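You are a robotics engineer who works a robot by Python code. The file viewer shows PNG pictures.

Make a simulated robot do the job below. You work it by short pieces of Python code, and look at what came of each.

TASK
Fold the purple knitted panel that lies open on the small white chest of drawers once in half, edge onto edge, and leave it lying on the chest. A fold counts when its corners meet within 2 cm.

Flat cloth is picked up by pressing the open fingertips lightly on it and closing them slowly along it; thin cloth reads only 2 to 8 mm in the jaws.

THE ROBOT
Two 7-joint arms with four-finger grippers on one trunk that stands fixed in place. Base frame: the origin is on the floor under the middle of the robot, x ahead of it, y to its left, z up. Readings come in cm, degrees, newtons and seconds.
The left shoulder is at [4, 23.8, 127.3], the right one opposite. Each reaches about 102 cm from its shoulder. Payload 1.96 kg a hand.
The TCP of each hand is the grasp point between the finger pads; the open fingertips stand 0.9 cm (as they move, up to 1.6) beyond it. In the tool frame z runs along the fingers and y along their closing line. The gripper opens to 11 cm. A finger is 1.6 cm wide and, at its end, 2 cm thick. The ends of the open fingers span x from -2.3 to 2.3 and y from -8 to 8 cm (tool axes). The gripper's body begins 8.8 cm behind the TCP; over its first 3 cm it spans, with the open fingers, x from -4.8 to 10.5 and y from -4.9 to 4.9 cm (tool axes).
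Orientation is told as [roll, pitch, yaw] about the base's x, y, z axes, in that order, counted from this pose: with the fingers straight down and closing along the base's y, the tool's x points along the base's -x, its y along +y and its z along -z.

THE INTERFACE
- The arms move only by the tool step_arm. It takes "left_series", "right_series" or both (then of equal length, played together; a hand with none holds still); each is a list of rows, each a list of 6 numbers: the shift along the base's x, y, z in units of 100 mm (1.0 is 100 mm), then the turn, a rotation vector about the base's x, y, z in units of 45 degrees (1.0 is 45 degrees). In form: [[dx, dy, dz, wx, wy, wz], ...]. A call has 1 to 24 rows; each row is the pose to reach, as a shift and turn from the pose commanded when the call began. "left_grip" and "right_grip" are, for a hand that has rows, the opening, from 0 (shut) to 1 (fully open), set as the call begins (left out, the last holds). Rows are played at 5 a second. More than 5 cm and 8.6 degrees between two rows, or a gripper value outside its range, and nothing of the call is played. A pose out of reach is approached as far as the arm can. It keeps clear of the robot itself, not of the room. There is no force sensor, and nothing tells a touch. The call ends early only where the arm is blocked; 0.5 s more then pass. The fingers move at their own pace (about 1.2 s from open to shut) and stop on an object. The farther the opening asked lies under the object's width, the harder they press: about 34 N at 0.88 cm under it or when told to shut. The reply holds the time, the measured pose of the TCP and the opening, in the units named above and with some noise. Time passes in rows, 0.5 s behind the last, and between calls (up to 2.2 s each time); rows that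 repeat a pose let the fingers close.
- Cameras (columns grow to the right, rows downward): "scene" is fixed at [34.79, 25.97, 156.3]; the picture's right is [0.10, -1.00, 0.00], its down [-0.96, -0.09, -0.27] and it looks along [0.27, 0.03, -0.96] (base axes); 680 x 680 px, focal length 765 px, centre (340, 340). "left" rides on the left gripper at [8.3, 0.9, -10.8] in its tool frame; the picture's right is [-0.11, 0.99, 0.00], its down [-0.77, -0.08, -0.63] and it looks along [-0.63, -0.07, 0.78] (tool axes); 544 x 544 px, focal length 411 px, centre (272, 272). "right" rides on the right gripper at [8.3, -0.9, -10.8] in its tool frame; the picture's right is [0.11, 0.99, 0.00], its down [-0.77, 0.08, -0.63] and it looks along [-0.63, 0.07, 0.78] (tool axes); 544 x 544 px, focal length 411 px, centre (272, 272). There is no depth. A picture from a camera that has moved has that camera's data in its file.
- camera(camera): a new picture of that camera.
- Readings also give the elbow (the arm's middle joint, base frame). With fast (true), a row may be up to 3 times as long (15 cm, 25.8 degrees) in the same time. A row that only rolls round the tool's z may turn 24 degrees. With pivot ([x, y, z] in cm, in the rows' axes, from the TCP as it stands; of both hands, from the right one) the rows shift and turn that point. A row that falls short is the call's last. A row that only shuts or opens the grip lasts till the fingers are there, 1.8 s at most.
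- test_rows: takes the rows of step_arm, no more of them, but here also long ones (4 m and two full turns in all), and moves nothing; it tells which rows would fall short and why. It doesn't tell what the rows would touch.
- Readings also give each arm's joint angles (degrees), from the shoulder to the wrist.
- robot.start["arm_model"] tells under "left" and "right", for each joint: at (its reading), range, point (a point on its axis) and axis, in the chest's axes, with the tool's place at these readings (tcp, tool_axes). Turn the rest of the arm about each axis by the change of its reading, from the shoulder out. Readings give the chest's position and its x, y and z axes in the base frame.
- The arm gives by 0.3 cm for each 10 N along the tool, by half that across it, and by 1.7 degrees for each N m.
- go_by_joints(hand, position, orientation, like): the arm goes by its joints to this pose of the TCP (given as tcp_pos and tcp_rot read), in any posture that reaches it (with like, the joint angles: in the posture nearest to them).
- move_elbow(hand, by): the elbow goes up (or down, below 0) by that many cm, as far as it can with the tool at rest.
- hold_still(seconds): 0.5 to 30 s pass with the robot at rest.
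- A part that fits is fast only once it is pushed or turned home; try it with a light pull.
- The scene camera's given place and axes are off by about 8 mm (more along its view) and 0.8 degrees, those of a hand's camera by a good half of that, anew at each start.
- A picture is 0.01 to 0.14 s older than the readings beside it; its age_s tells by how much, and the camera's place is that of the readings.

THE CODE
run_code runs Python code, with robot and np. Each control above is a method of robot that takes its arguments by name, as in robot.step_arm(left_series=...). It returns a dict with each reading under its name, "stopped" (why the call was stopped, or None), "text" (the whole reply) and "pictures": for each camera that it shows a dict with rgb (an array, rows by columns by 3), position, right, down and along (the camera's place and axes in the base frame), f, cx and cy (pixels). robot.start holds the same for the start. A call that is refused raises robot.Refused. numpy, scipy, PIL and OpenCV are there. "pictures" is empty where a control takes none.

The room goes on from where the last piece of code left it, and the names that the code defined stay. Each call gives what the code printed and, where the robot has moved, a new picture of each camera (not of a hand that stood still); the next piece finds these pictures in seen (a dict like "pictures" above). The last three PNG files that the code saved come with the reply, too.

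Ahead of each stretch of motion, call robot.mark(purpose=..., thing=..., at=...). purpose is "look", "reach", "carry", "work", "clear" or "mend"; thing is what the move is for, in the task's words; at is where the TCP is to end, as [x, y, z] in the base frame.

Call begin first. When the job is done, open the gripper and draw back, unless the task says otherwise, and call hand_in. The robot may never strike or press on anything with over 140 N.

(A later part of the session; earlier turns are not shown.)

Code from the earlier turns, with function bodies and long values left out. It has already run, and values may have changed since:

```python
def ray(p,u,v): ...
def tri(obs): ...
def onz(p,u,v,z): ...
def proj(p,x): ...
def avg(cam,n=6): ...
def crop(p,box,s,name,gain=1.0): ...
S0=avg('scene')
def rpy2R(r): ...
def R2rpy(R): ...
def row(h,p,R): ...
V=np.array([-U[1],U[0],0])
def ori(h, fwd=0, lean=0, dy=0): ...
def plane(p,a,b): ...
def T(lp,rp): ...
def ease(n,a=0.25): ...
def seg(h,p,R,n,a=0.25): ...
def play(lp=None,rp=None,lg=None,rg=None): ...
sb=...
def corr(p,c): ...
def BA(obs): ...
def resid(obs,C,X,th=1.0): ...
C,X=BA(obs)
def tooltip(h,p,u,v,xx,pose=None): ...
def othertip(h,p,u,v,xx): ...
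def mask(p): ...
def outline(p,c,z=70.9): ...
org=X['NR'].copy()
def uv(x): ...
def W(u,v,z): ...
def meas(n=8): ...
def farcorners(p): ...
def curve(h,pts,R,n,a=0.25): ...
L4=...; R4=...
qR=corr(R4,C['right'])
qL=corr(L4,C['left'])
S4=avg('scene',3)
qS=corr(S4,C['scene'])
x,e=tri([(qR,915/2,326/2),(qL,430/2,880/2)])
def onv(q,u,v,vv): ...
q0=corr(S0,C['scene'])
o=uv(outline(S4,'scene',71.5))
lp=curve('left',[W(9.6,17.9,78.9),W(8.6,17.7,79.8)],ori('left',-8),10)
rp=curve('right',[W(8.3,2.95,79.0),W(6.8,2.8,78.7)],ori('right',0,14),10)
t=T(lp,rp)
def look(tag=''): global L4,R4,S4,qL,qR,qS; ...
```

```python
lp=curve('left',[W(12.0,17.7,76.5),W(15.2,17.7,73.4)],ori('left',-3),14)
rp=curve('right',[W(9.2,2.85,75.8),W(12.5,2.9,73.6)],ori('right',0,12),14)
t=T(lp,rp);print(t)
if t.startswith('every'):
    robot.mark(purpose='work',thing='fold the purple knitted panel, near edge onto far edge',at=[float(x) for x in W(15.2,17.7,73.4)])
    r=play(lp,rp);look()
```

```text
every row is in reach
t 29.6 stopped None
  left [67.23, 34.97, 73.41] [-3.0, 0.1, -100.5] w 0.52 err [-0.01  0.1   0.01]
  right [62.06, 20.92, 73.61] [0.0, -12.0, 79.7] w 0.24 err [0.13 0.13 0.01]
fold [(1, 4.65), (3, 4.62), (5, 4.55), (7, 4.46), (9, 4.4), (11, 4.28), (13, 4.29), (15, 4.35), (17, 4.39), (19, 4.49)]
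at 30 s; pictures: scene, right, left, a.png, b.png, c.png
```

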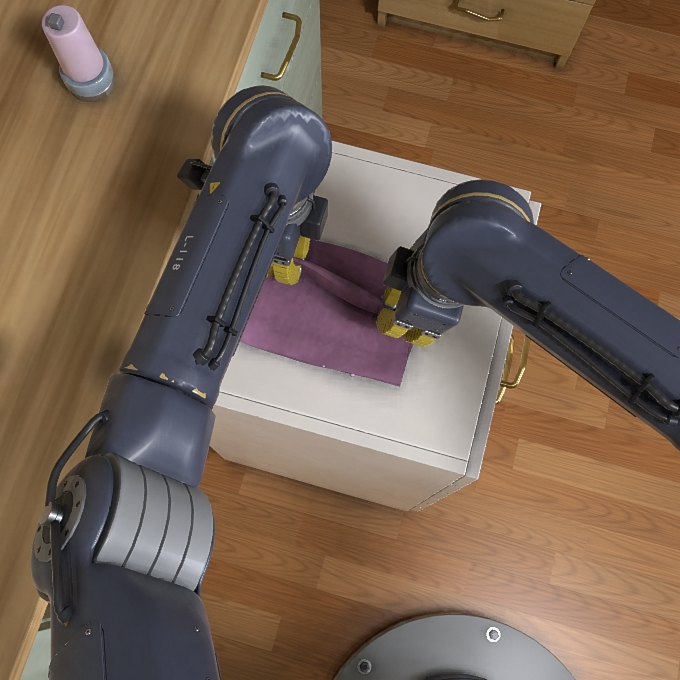

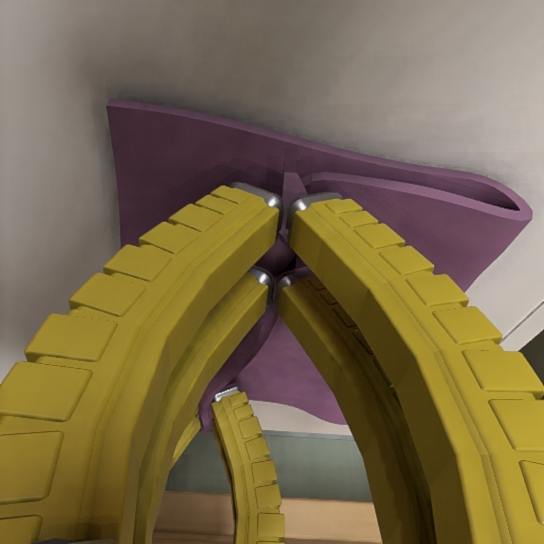

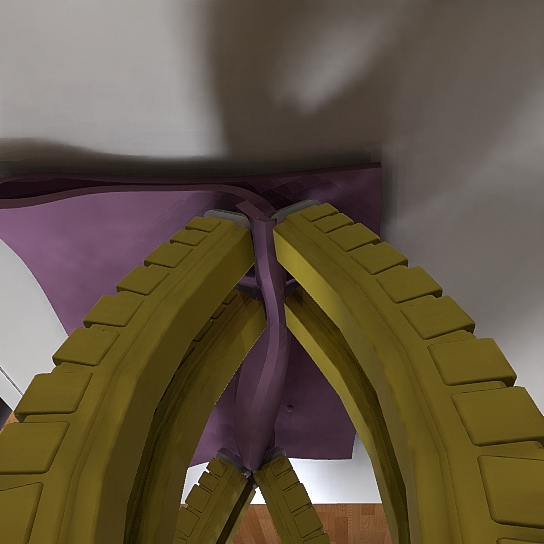

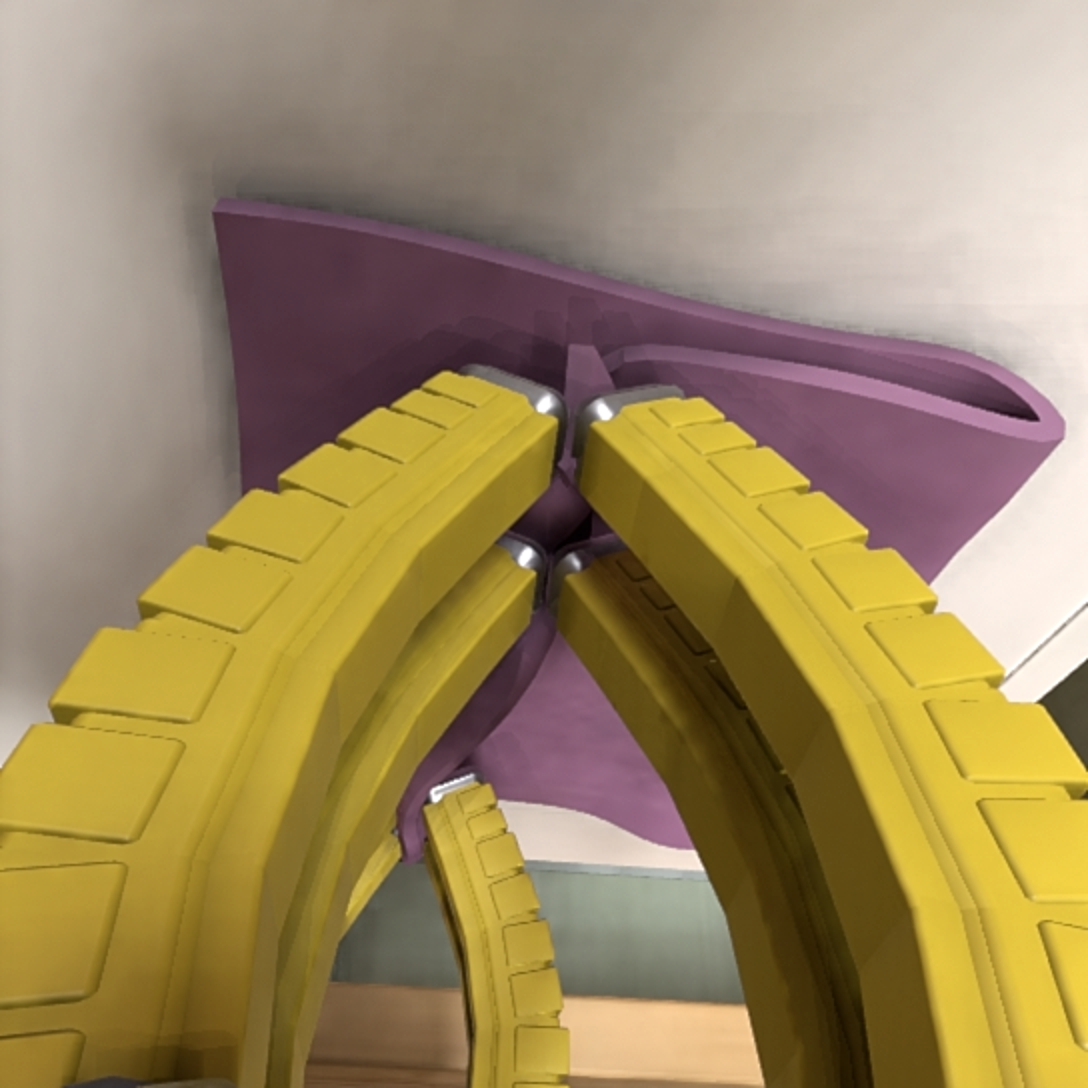

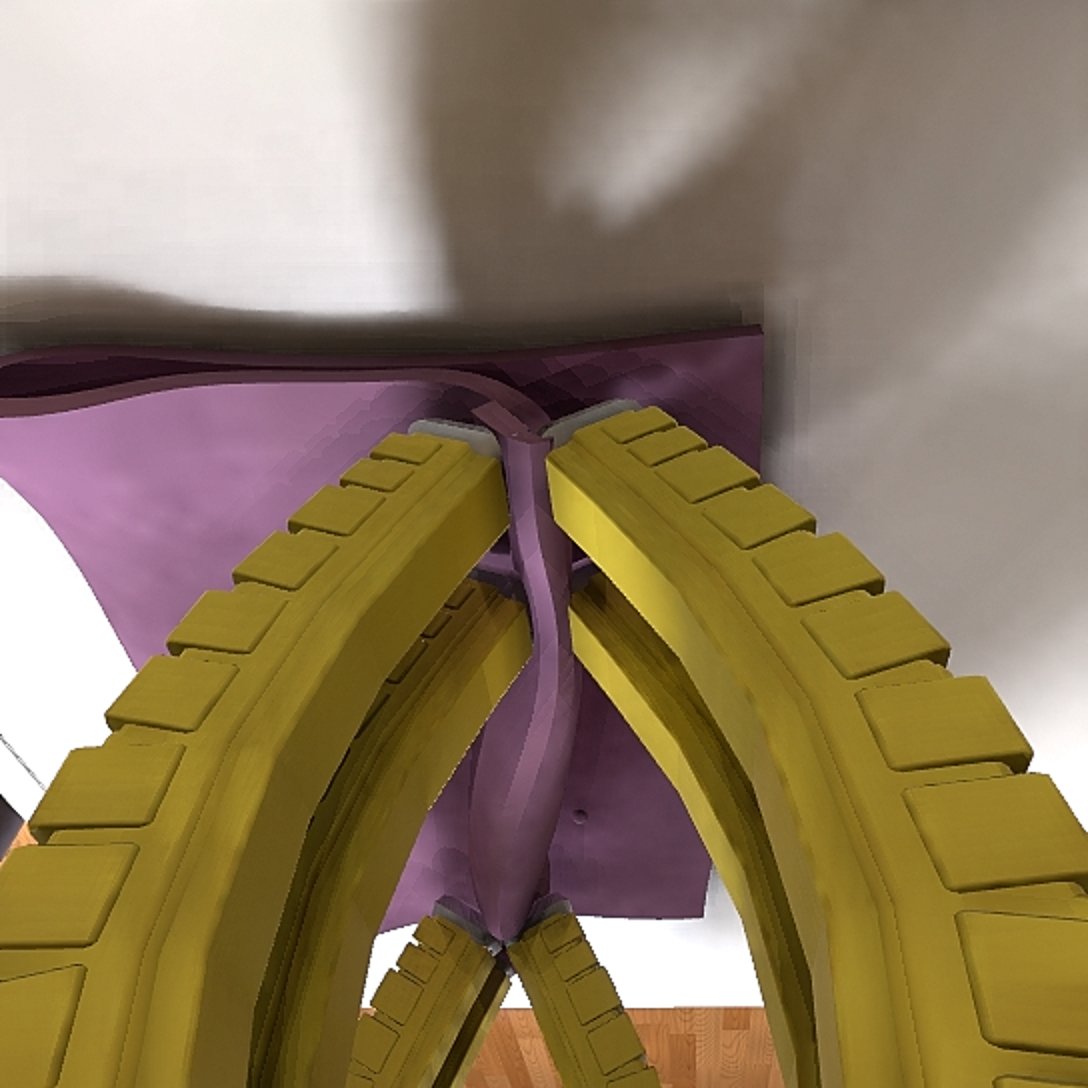

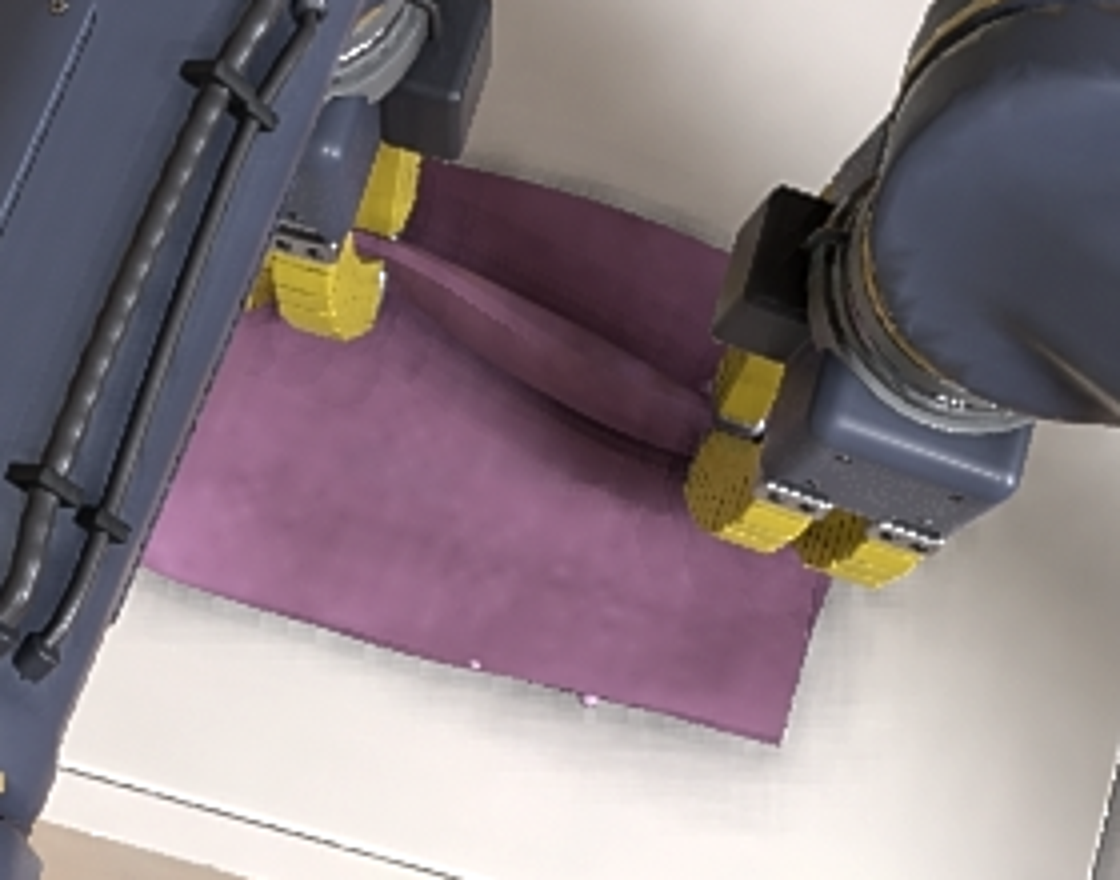

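```python
print('R far',uv(onz(qR,214/2,212/2,70.93)),'L far',uv(onz(qL,763/2,335/2,70.93)),'R far from L',uv(onz(qL,704/2,917/2,70.93)))
x,e=tri([(qR,1060/2,436/2),(qS,205+780/4,200+745/4)]);print('fold R',uv(x),x[2],e)
for vv in(1.0,1.5):
  print('R edge',vv,[onv(qR,u/2,v/2,vv) for u,v in[(800,335),(950,357),(1020,385),(1050,425),(1020,430),(900,395),(750,362),(630,352),(583,346)]])
print('L edge',[onv(qL,u/2,v/2,20.5) for u,v in[(0,408),(100,395),(250,376),(420,375),(500,392),(545,420),(485,408)]])
crop(R4,(220,130,400,330),6,'a.png',1.5);crop(L4,(170,140,350,300),6,'b.png',1.8)
```

```text
R far [18.02 -0.25] L far [19.03 20.09] R far from L [18.2  -0.04]
fold R [4.42 0.97] 72.51182669191432 [0.01, 0.01]
R edge 1.0 [array([ 8.39, 70.53]), array([ 5.72, 70.68]), array([ 4.64, 71.25]), array([ 4.47, 72.24]), array([ 5.06, 72.45]), array([ 6.93, 71.89]), array([ 9.4 , 71.45]), array([11.42, 71.55]), array([12.19, 71.53])]
R edge 1.5 [array([ 8.08, 69.8 ]), array([ 5.25, 69.95]), array([ 4.11, 70.56]), array([ 3.93, 71.61]), array([ 4.55, 71.83]), array([ 6.53, 71.24]), array([ 9.15, 70.78]), array([11.3 , 70.87]), array([12.12, 70.85])]
L edge [array([ 5.91, 72.15]), array([ 7.67, 71.97]), array([10.3 , 71.72]), array([13.36, 72.2 ]), array([14.75, 72.99]), array([15.49, 73.93]), array([14.57, 73.45])]
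at 30 s; pictures: a.png, b.png
```

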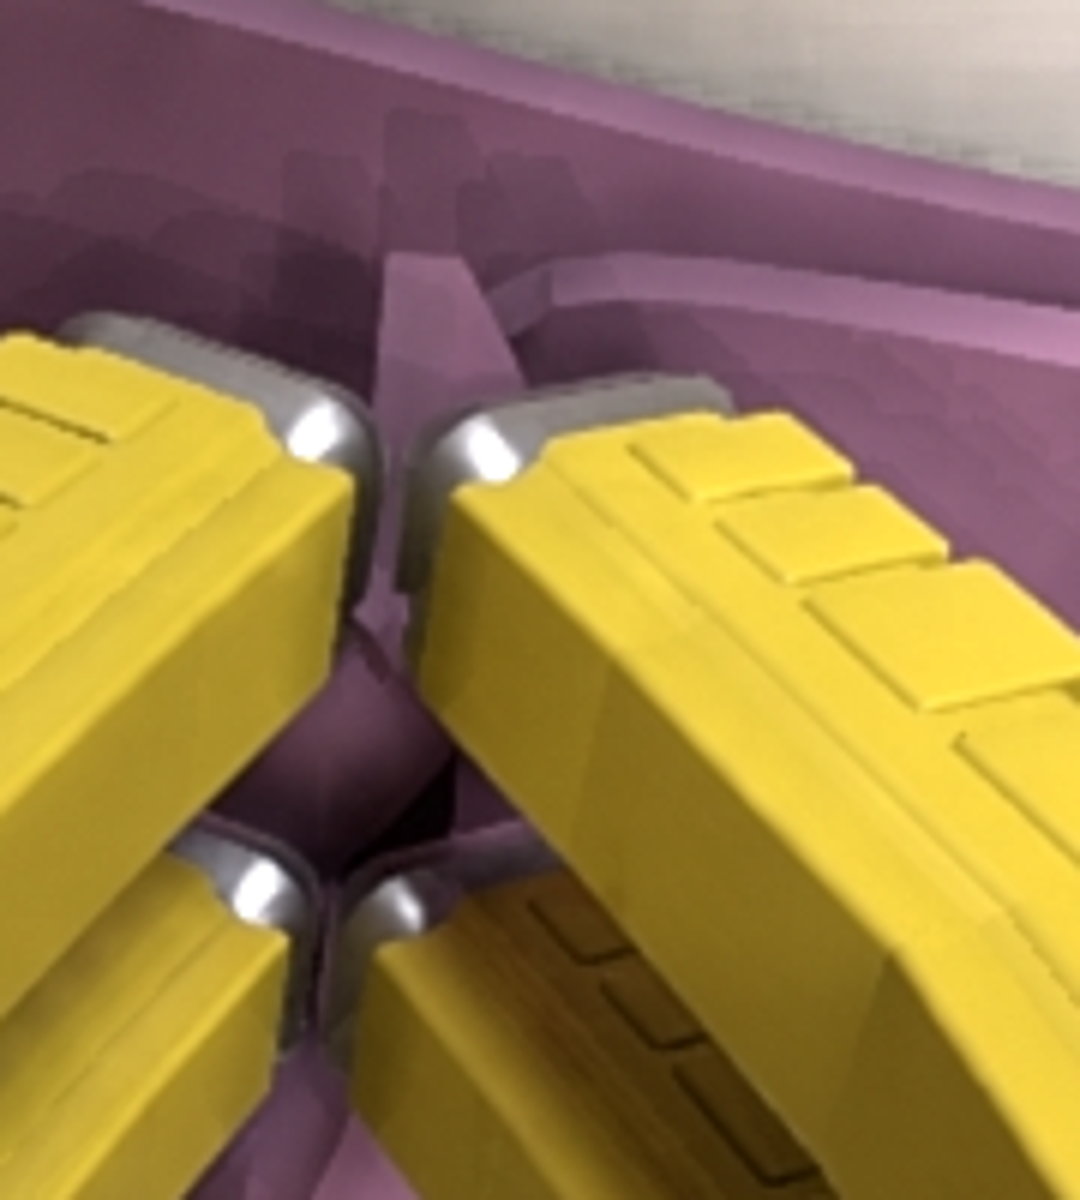

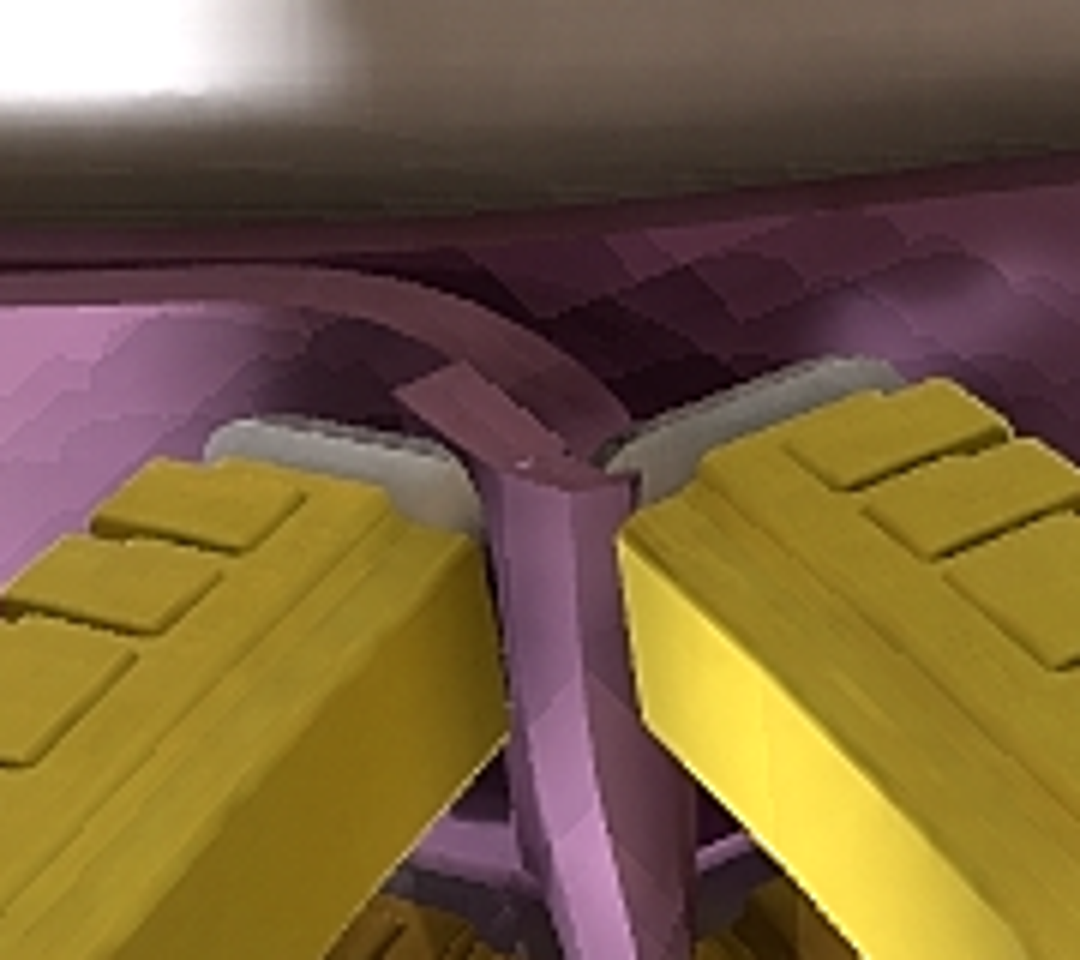

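```python
robot.mark(purpose='clear',thing='let go of the edge of the purple knitted panel',at=[float(x) for x in W(15.2,17.7,73.8)])
lp=[(W(15.2,17.7,z),ori('left',-3)) for z in(73.4,73.5,73.7,73.8)]
rp=[(W(12.5,2.9,z),ori('right',0,12)) for z in(73.6,73.8,74.1,74.3)]
r=play(lp,rp,0.55,0.55);look()
```

```text
t 31.8 stopped None
  left [67.08, 34.86, 73.86] [-3.0, 0.1, -100.5] w 6.13 err [-0.16 -0.01  0.06]
  right [61.98, 20.99, 74.33] [0.0, -12.0, 79.7] w 6.17 err [0.05 0.2  0.03]
fold [(1, 4.54), (3, 4.51), (5, 4.5), (7, 4.36), (9, 4.29), (11, 4.23), (13, 4.29), (15, 4.34), (17, 4.36), (19, 4.41)]
at 32 s; pictures: scene, right, left, a.png, b.png, c.png
```

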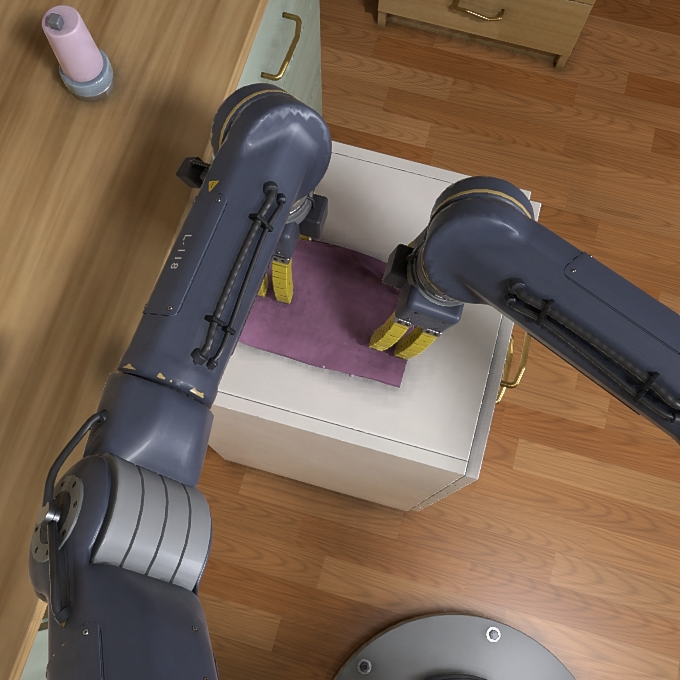

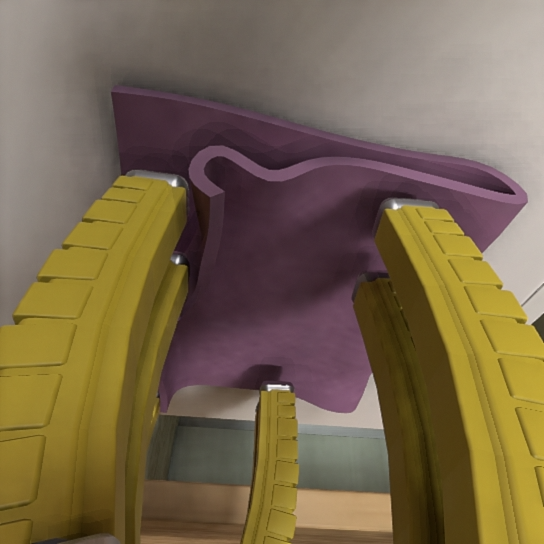

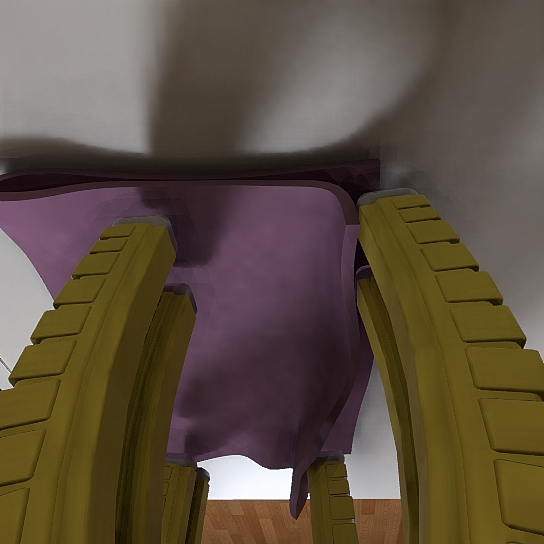

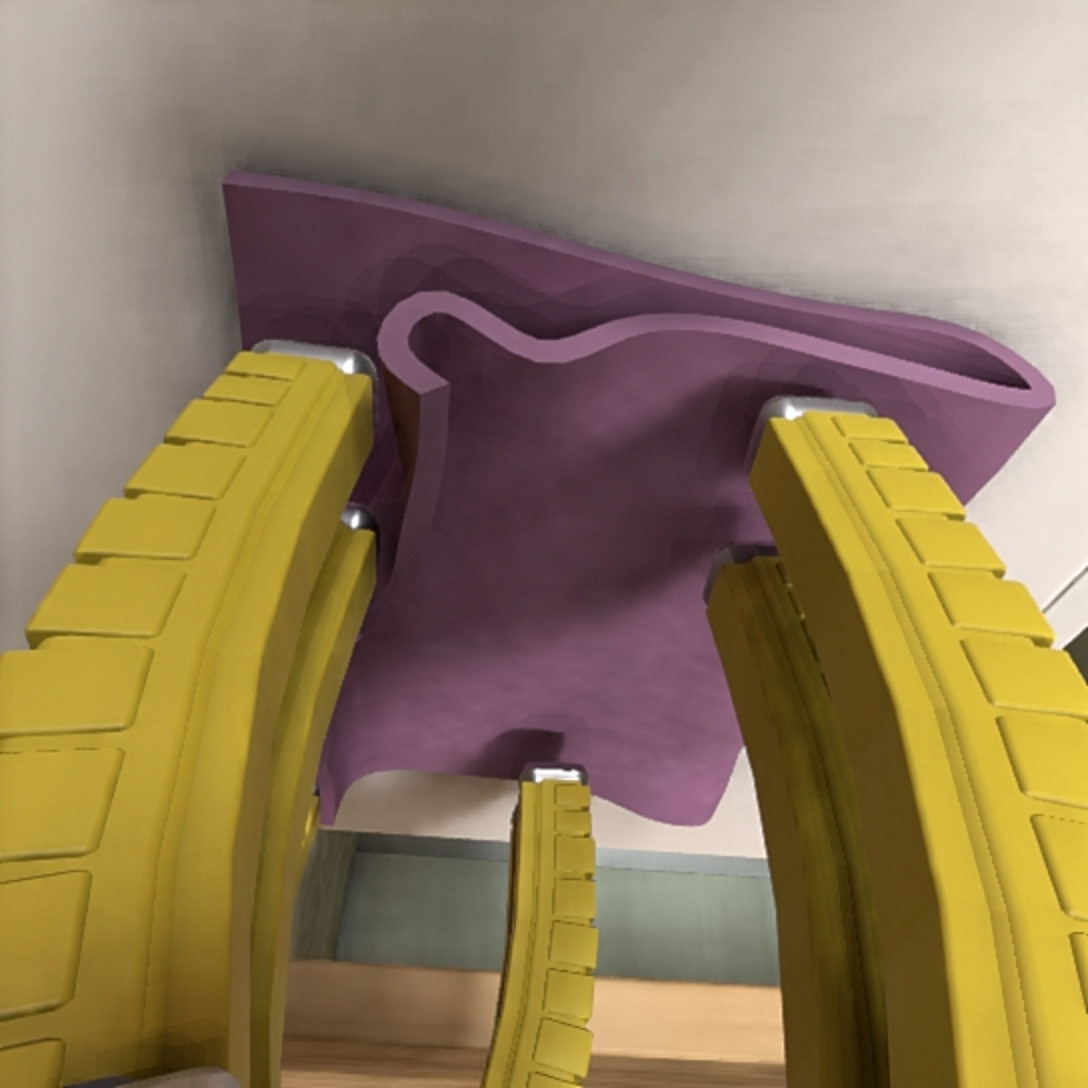

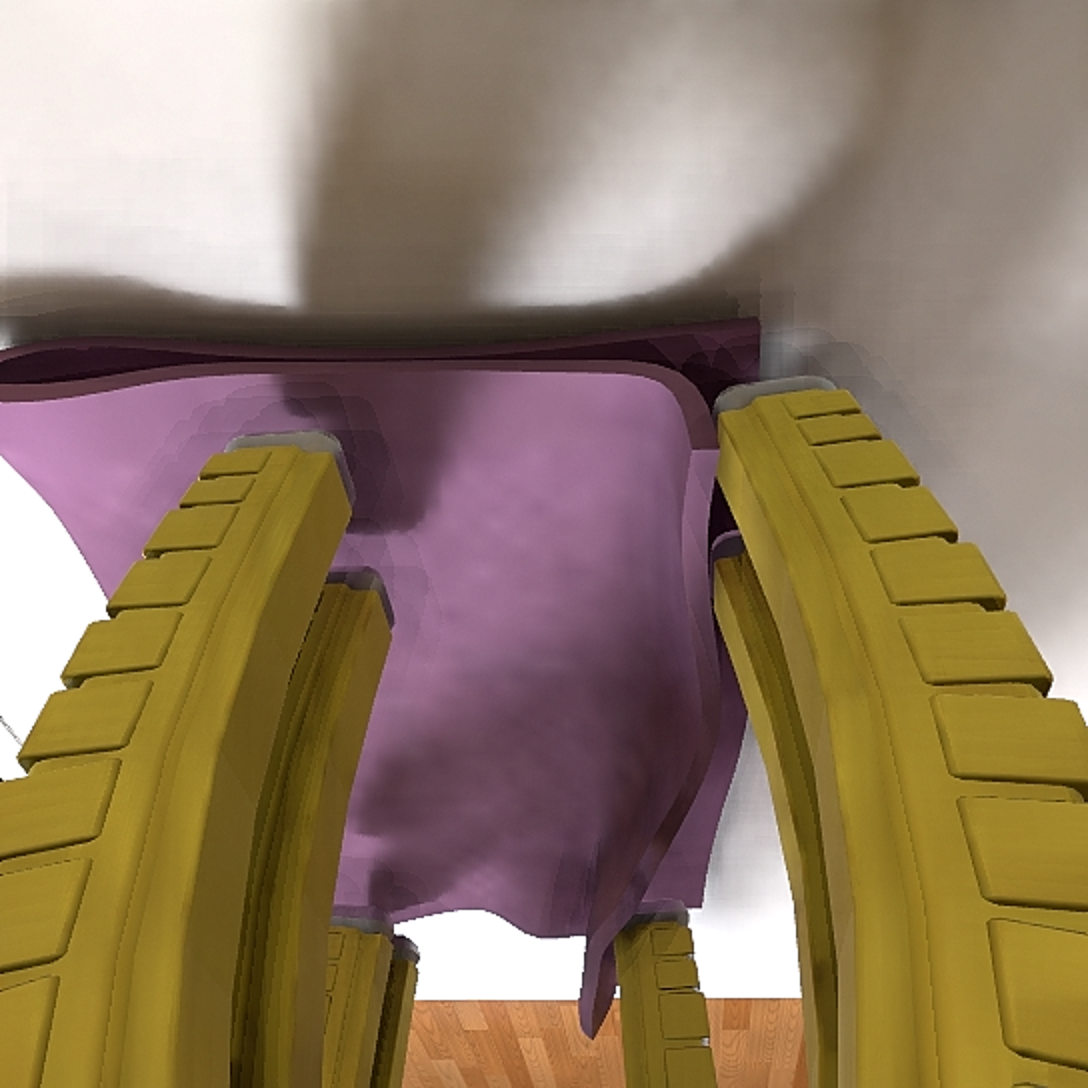

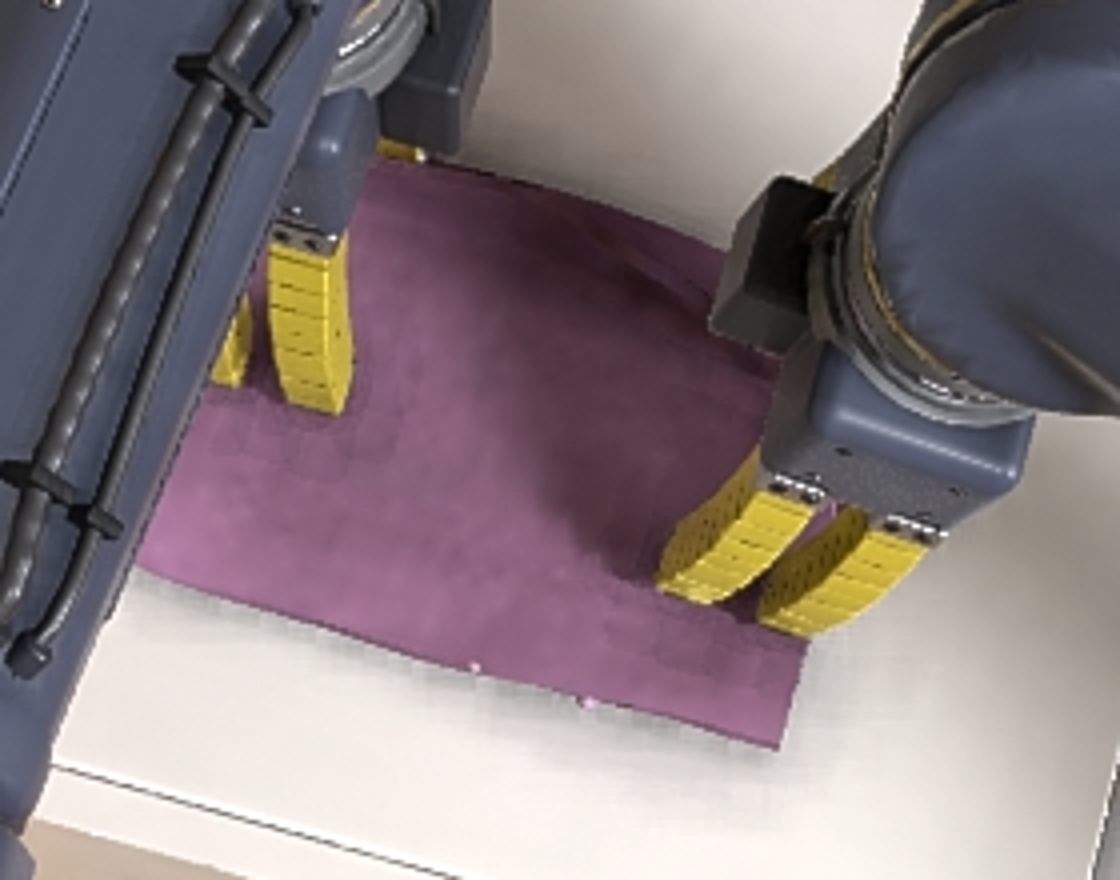

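```python
lp=curve('left',[W(16.2,17.7,74.7),W(17.0,17.9,77.5),W(17.0,18.2,81)],ori('left',0),11)
rp=curve('right',[W(13.8,2.9,75.2),W(14.8,2.6,78),W(15.0,2.0,81.5)],ori('right',6,14),11)
t=T(lp,rp);print(t)
if t.startswith('every'):
    robot.mark(purpose='clear',thing='purple knitted panel',at=[float(x) for x in W(17.0,18.2,81)])
    r=play(lp,rp,1.0,1.0);look()
```

```text
every row is in reach
t 34.5 stopped None
  left [69.14, 35.03, 80.91] [-0.2, -0.2, -100.5] w 10.98 err [ 0.04 -0.01 -0.09]
  right [64.26, 19.6, 81.45] [-6.4, -13.8, 81.0] w 10.95 err [ 0.03  0.14 -0.05]
fold [(1, 4.54), (3, 4.51), (5, 4.5), (7, 4.36), (9, 4.32), (11, 4.23), (13, 4.29), (15, 4.34), (17, 4.36), (19, 4.41), (21, 4.77)]
at 34 s; pictures: scene, right, left, a.png, b.png, c.png
```

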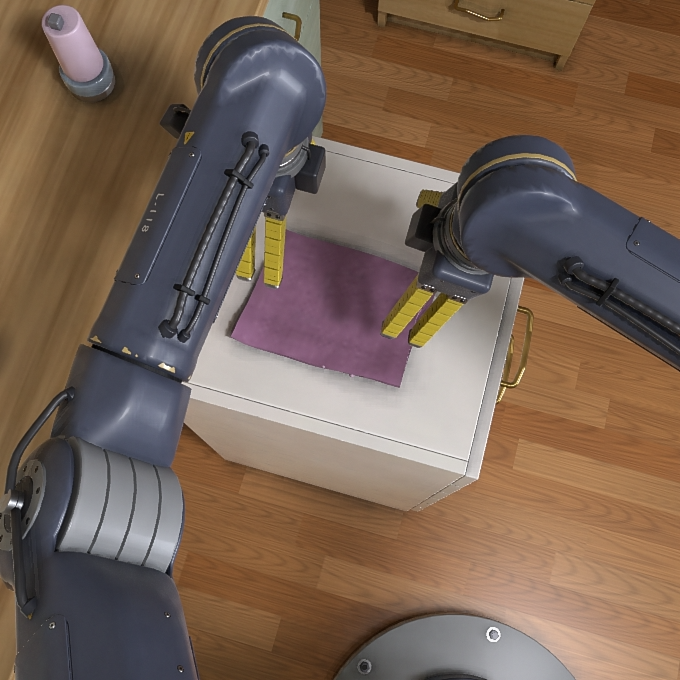

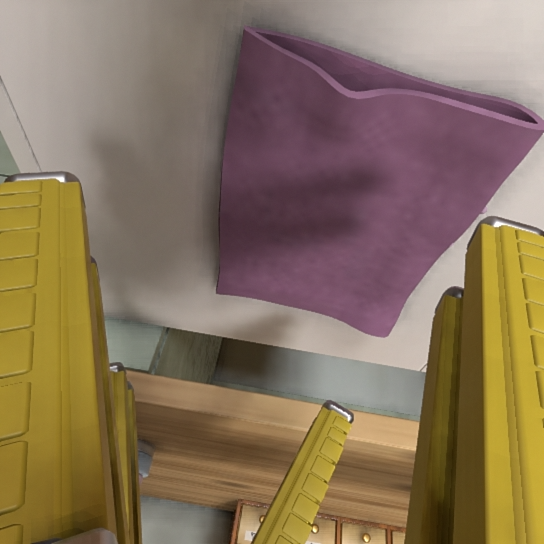

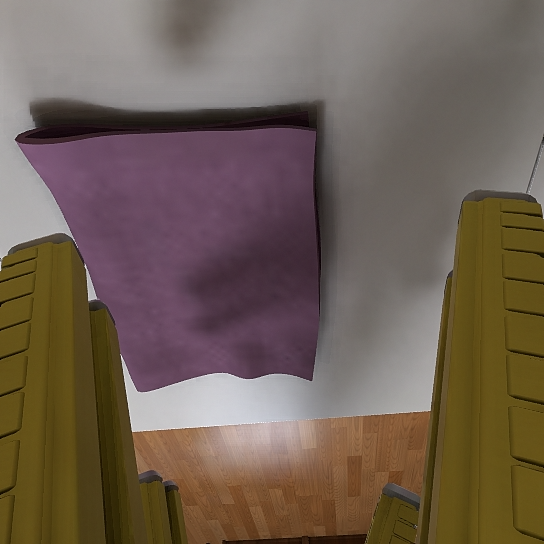

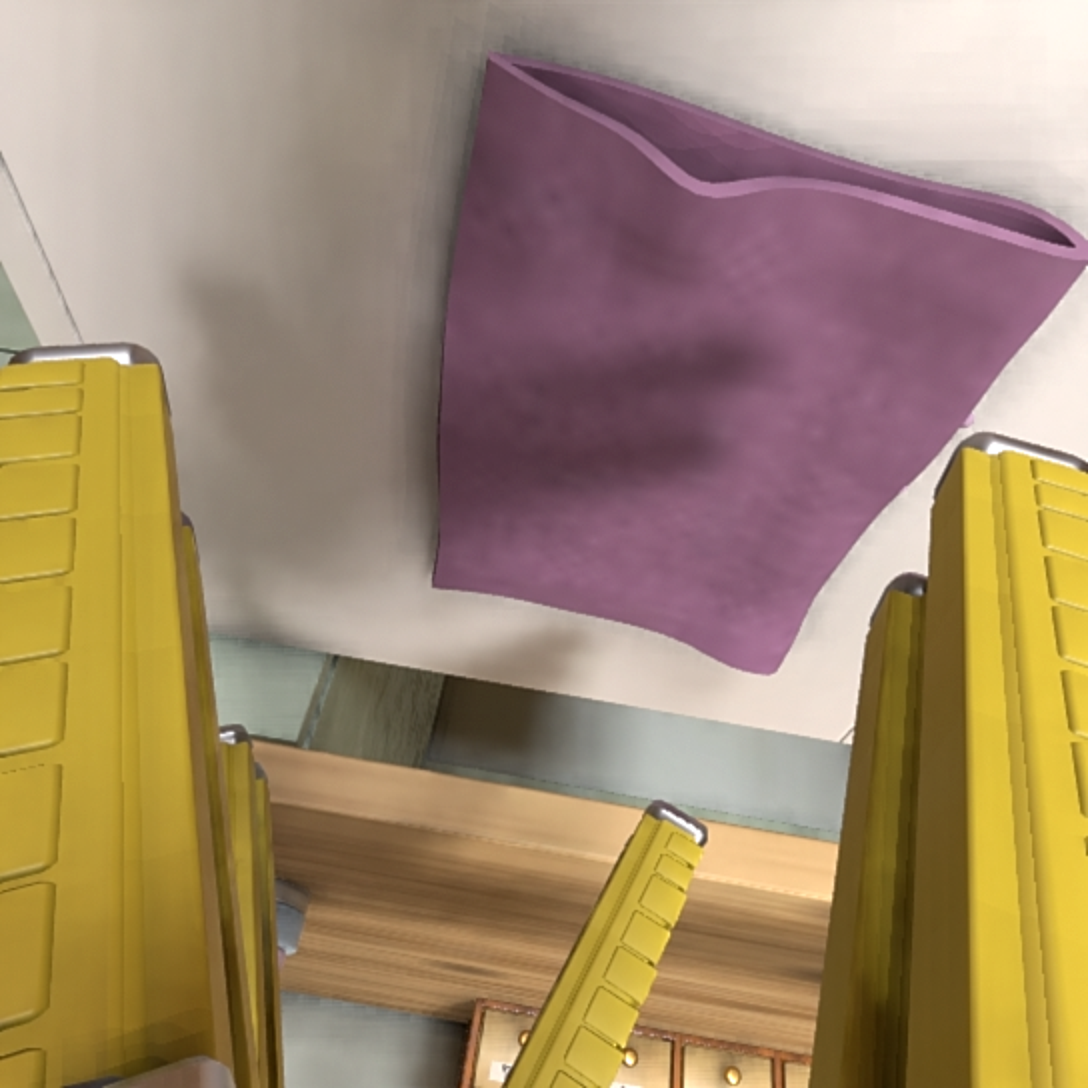

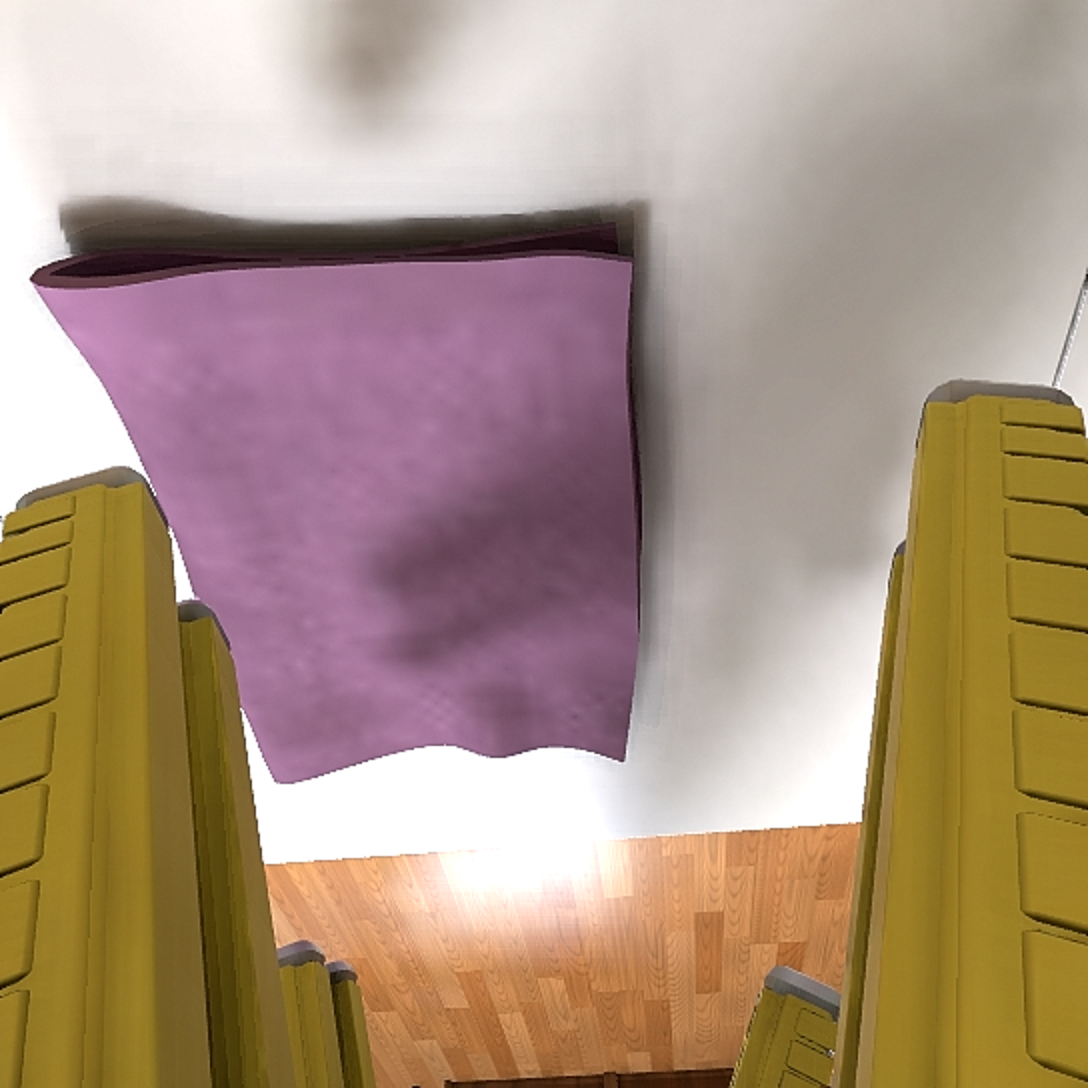

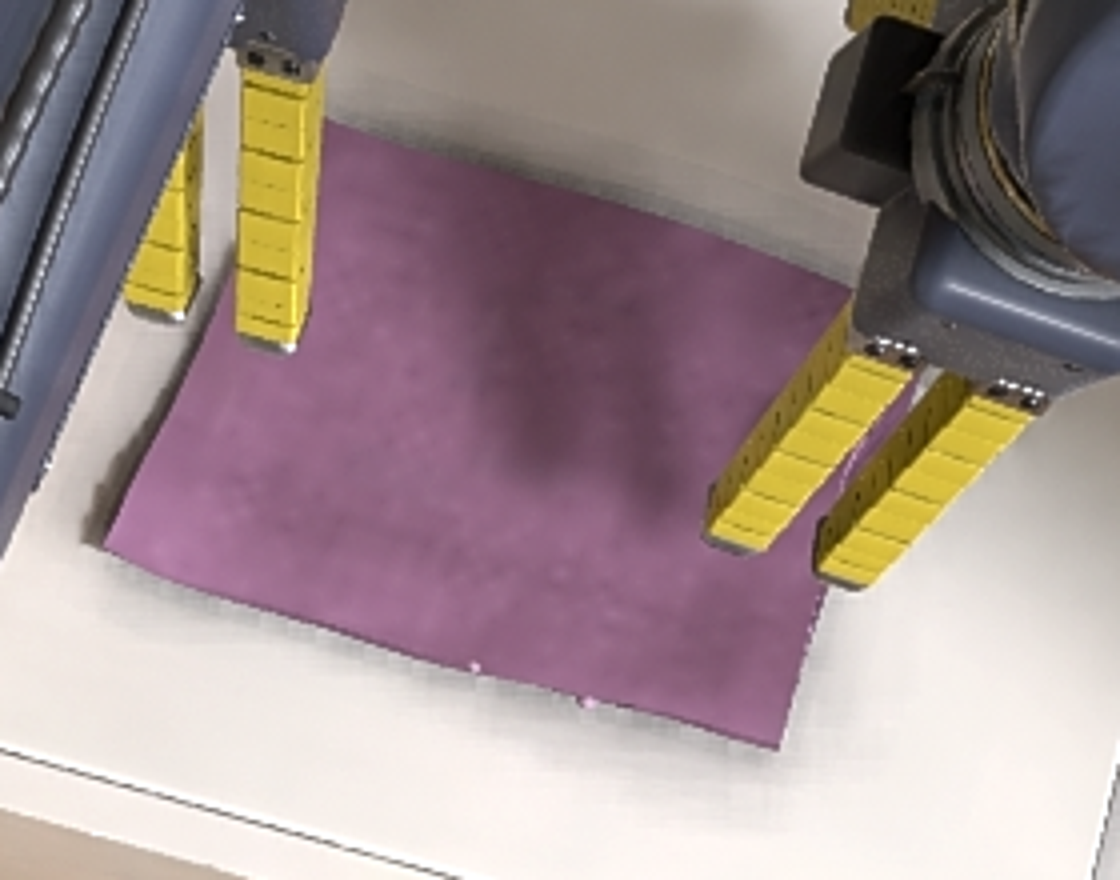

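```python
tr,e=tri([(qR,487/2,60/2),(qL,625/2,762/2)]);print('top R',uv(tr),tr[2],e)
tl,e=tri([(qR,433/2,587/2),(qL,632/2,263/2)]);print('top L',uv(tl),tl[2],e)
bl=onz(qL,616/2,231/2,70.93);print('bottom L',uv(bl),'gap',np.linalg.norm(tl-bl))
br=W(18.1,-0.1,70.93);print('gap R',np.linalg.norm(tr-br), proj(qR,br)*2)
crop(R4,(225,10,385,115),7,'a.png',1.4)
lp=curve('left',[W(14,19.5,87),W(3,25,93)],ori('left',0),13)
rp=curve('right',[W(13,-2,87),W(5,-16,93)],ori('right',0,0),13)
t=T(lp,rp);print(t)
if t.startswith('every') and np.linalg.norm(tl-bl)<1.6 and np.linalg.norm(tr-br)<1.6:
    robot.mark(purpose='clear',thing='purple knitted panel',at=[float(x) for x in W(3,25,93)])
    r=play(lp,rp)
    S5=avg('scene',4);crop(S5,(205,200,485,420),4,'c.png',1.2)
```

```text
top R [18.08 -0.61] 71.87413470807414 [0.08, 0.08]
top L [19.27 19.33] 71.86754711964998 [0.08, 0.08]
bottom L [19.06 19.82] gap 1.0769800613583056
gap R 1.07098354877282 [489.04  65.68]
every row is in reach
t 37.5 stopped None
  left [56.56, 44.21, 92.94] [-0.1, -0.2, -100.5] w 10.98 err [ 0.02 -0.02 -0.06]
  right [51.43, 3.73, 92.96] [-0.2, -0.1, 79.9] w 10.95 err [ 0.25  0.19 -0.04]
at 38 s; pictures: scene, right, left, a.png, c.png
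```

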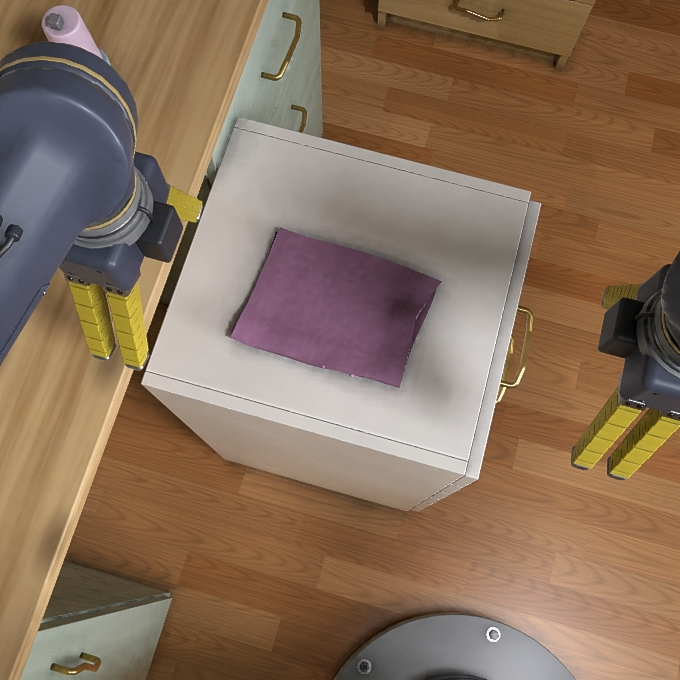

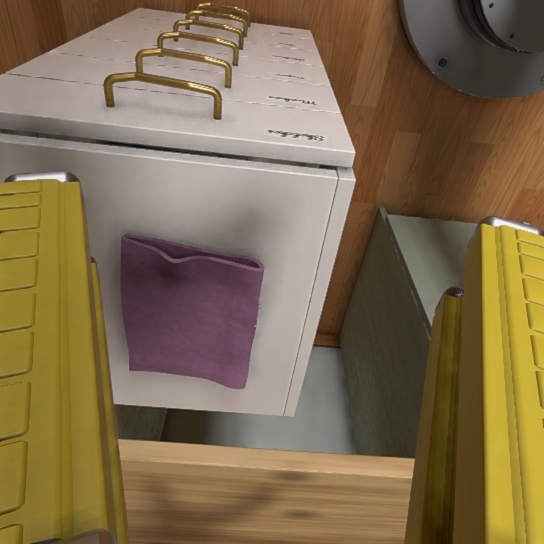

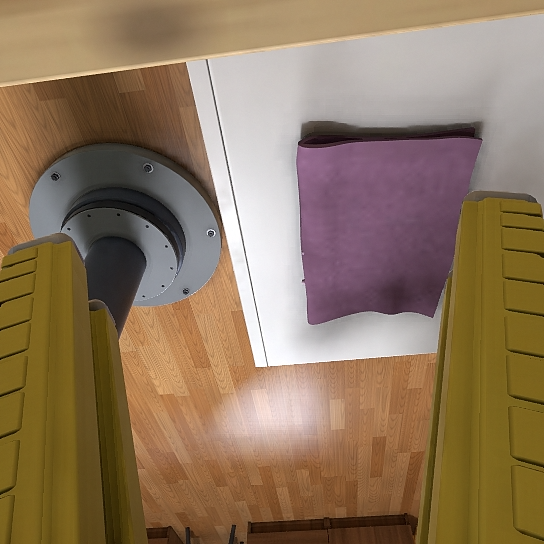

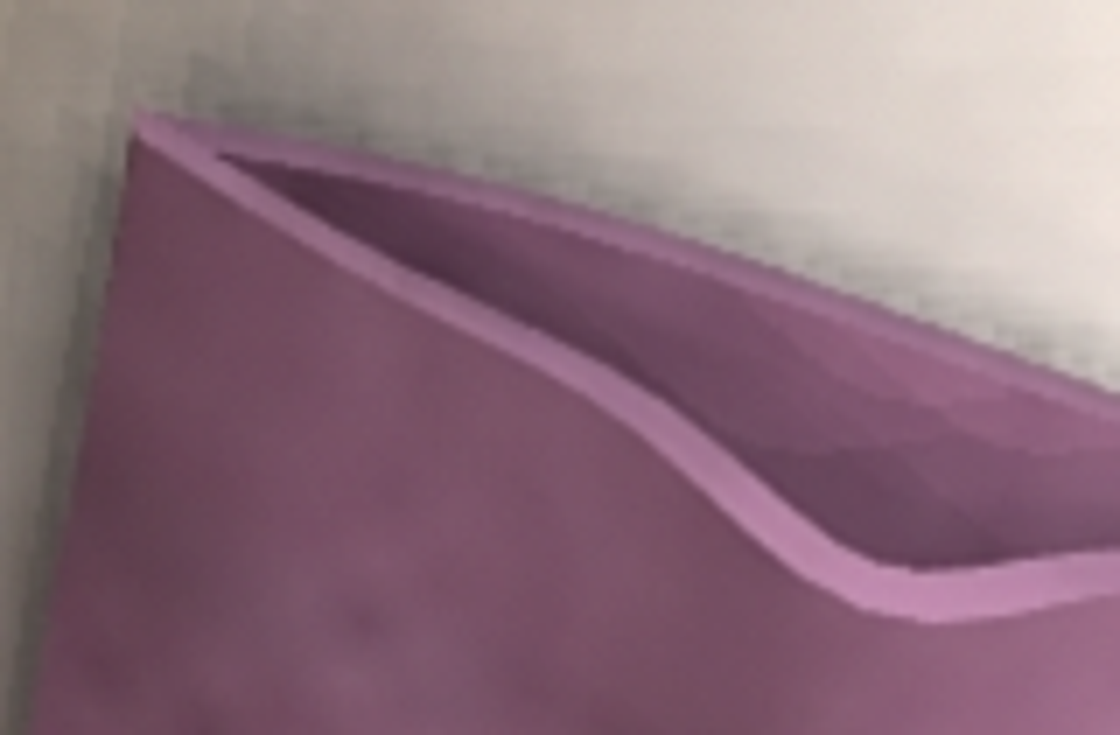

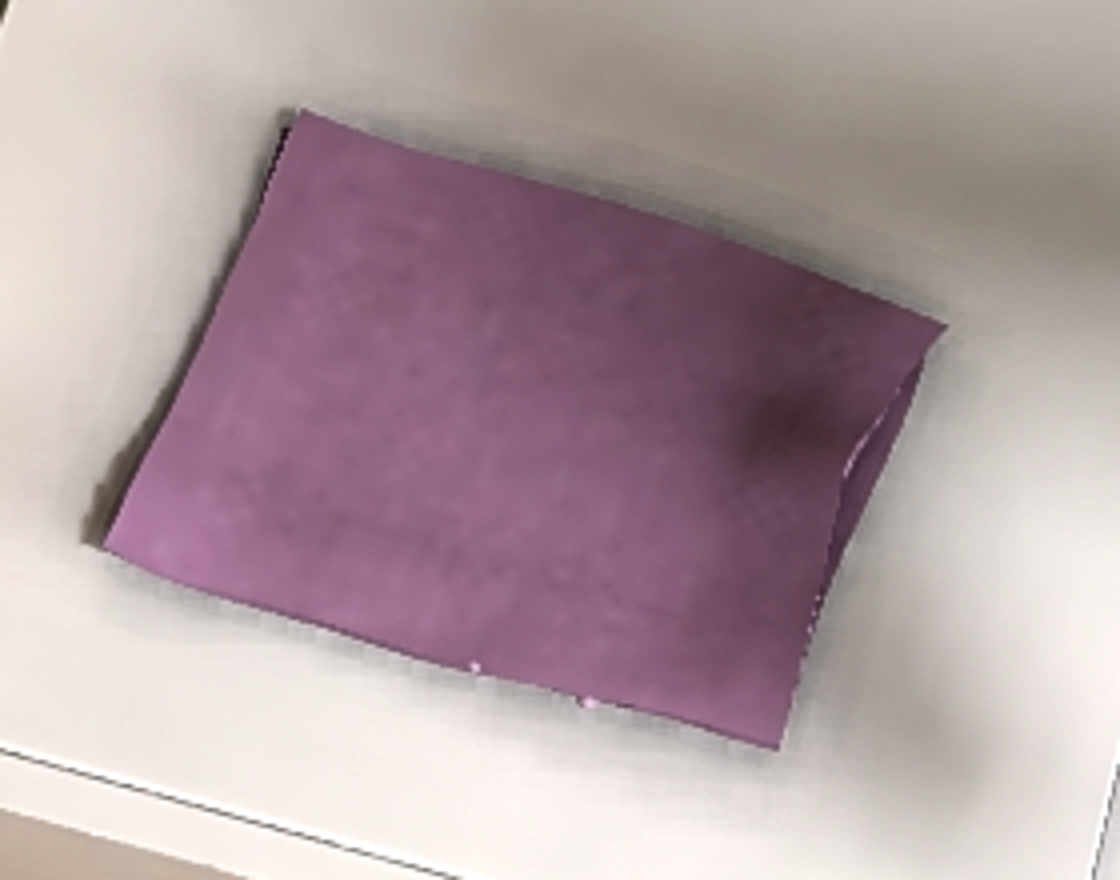

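Request:
hand_in()

```text
Handed in.
```

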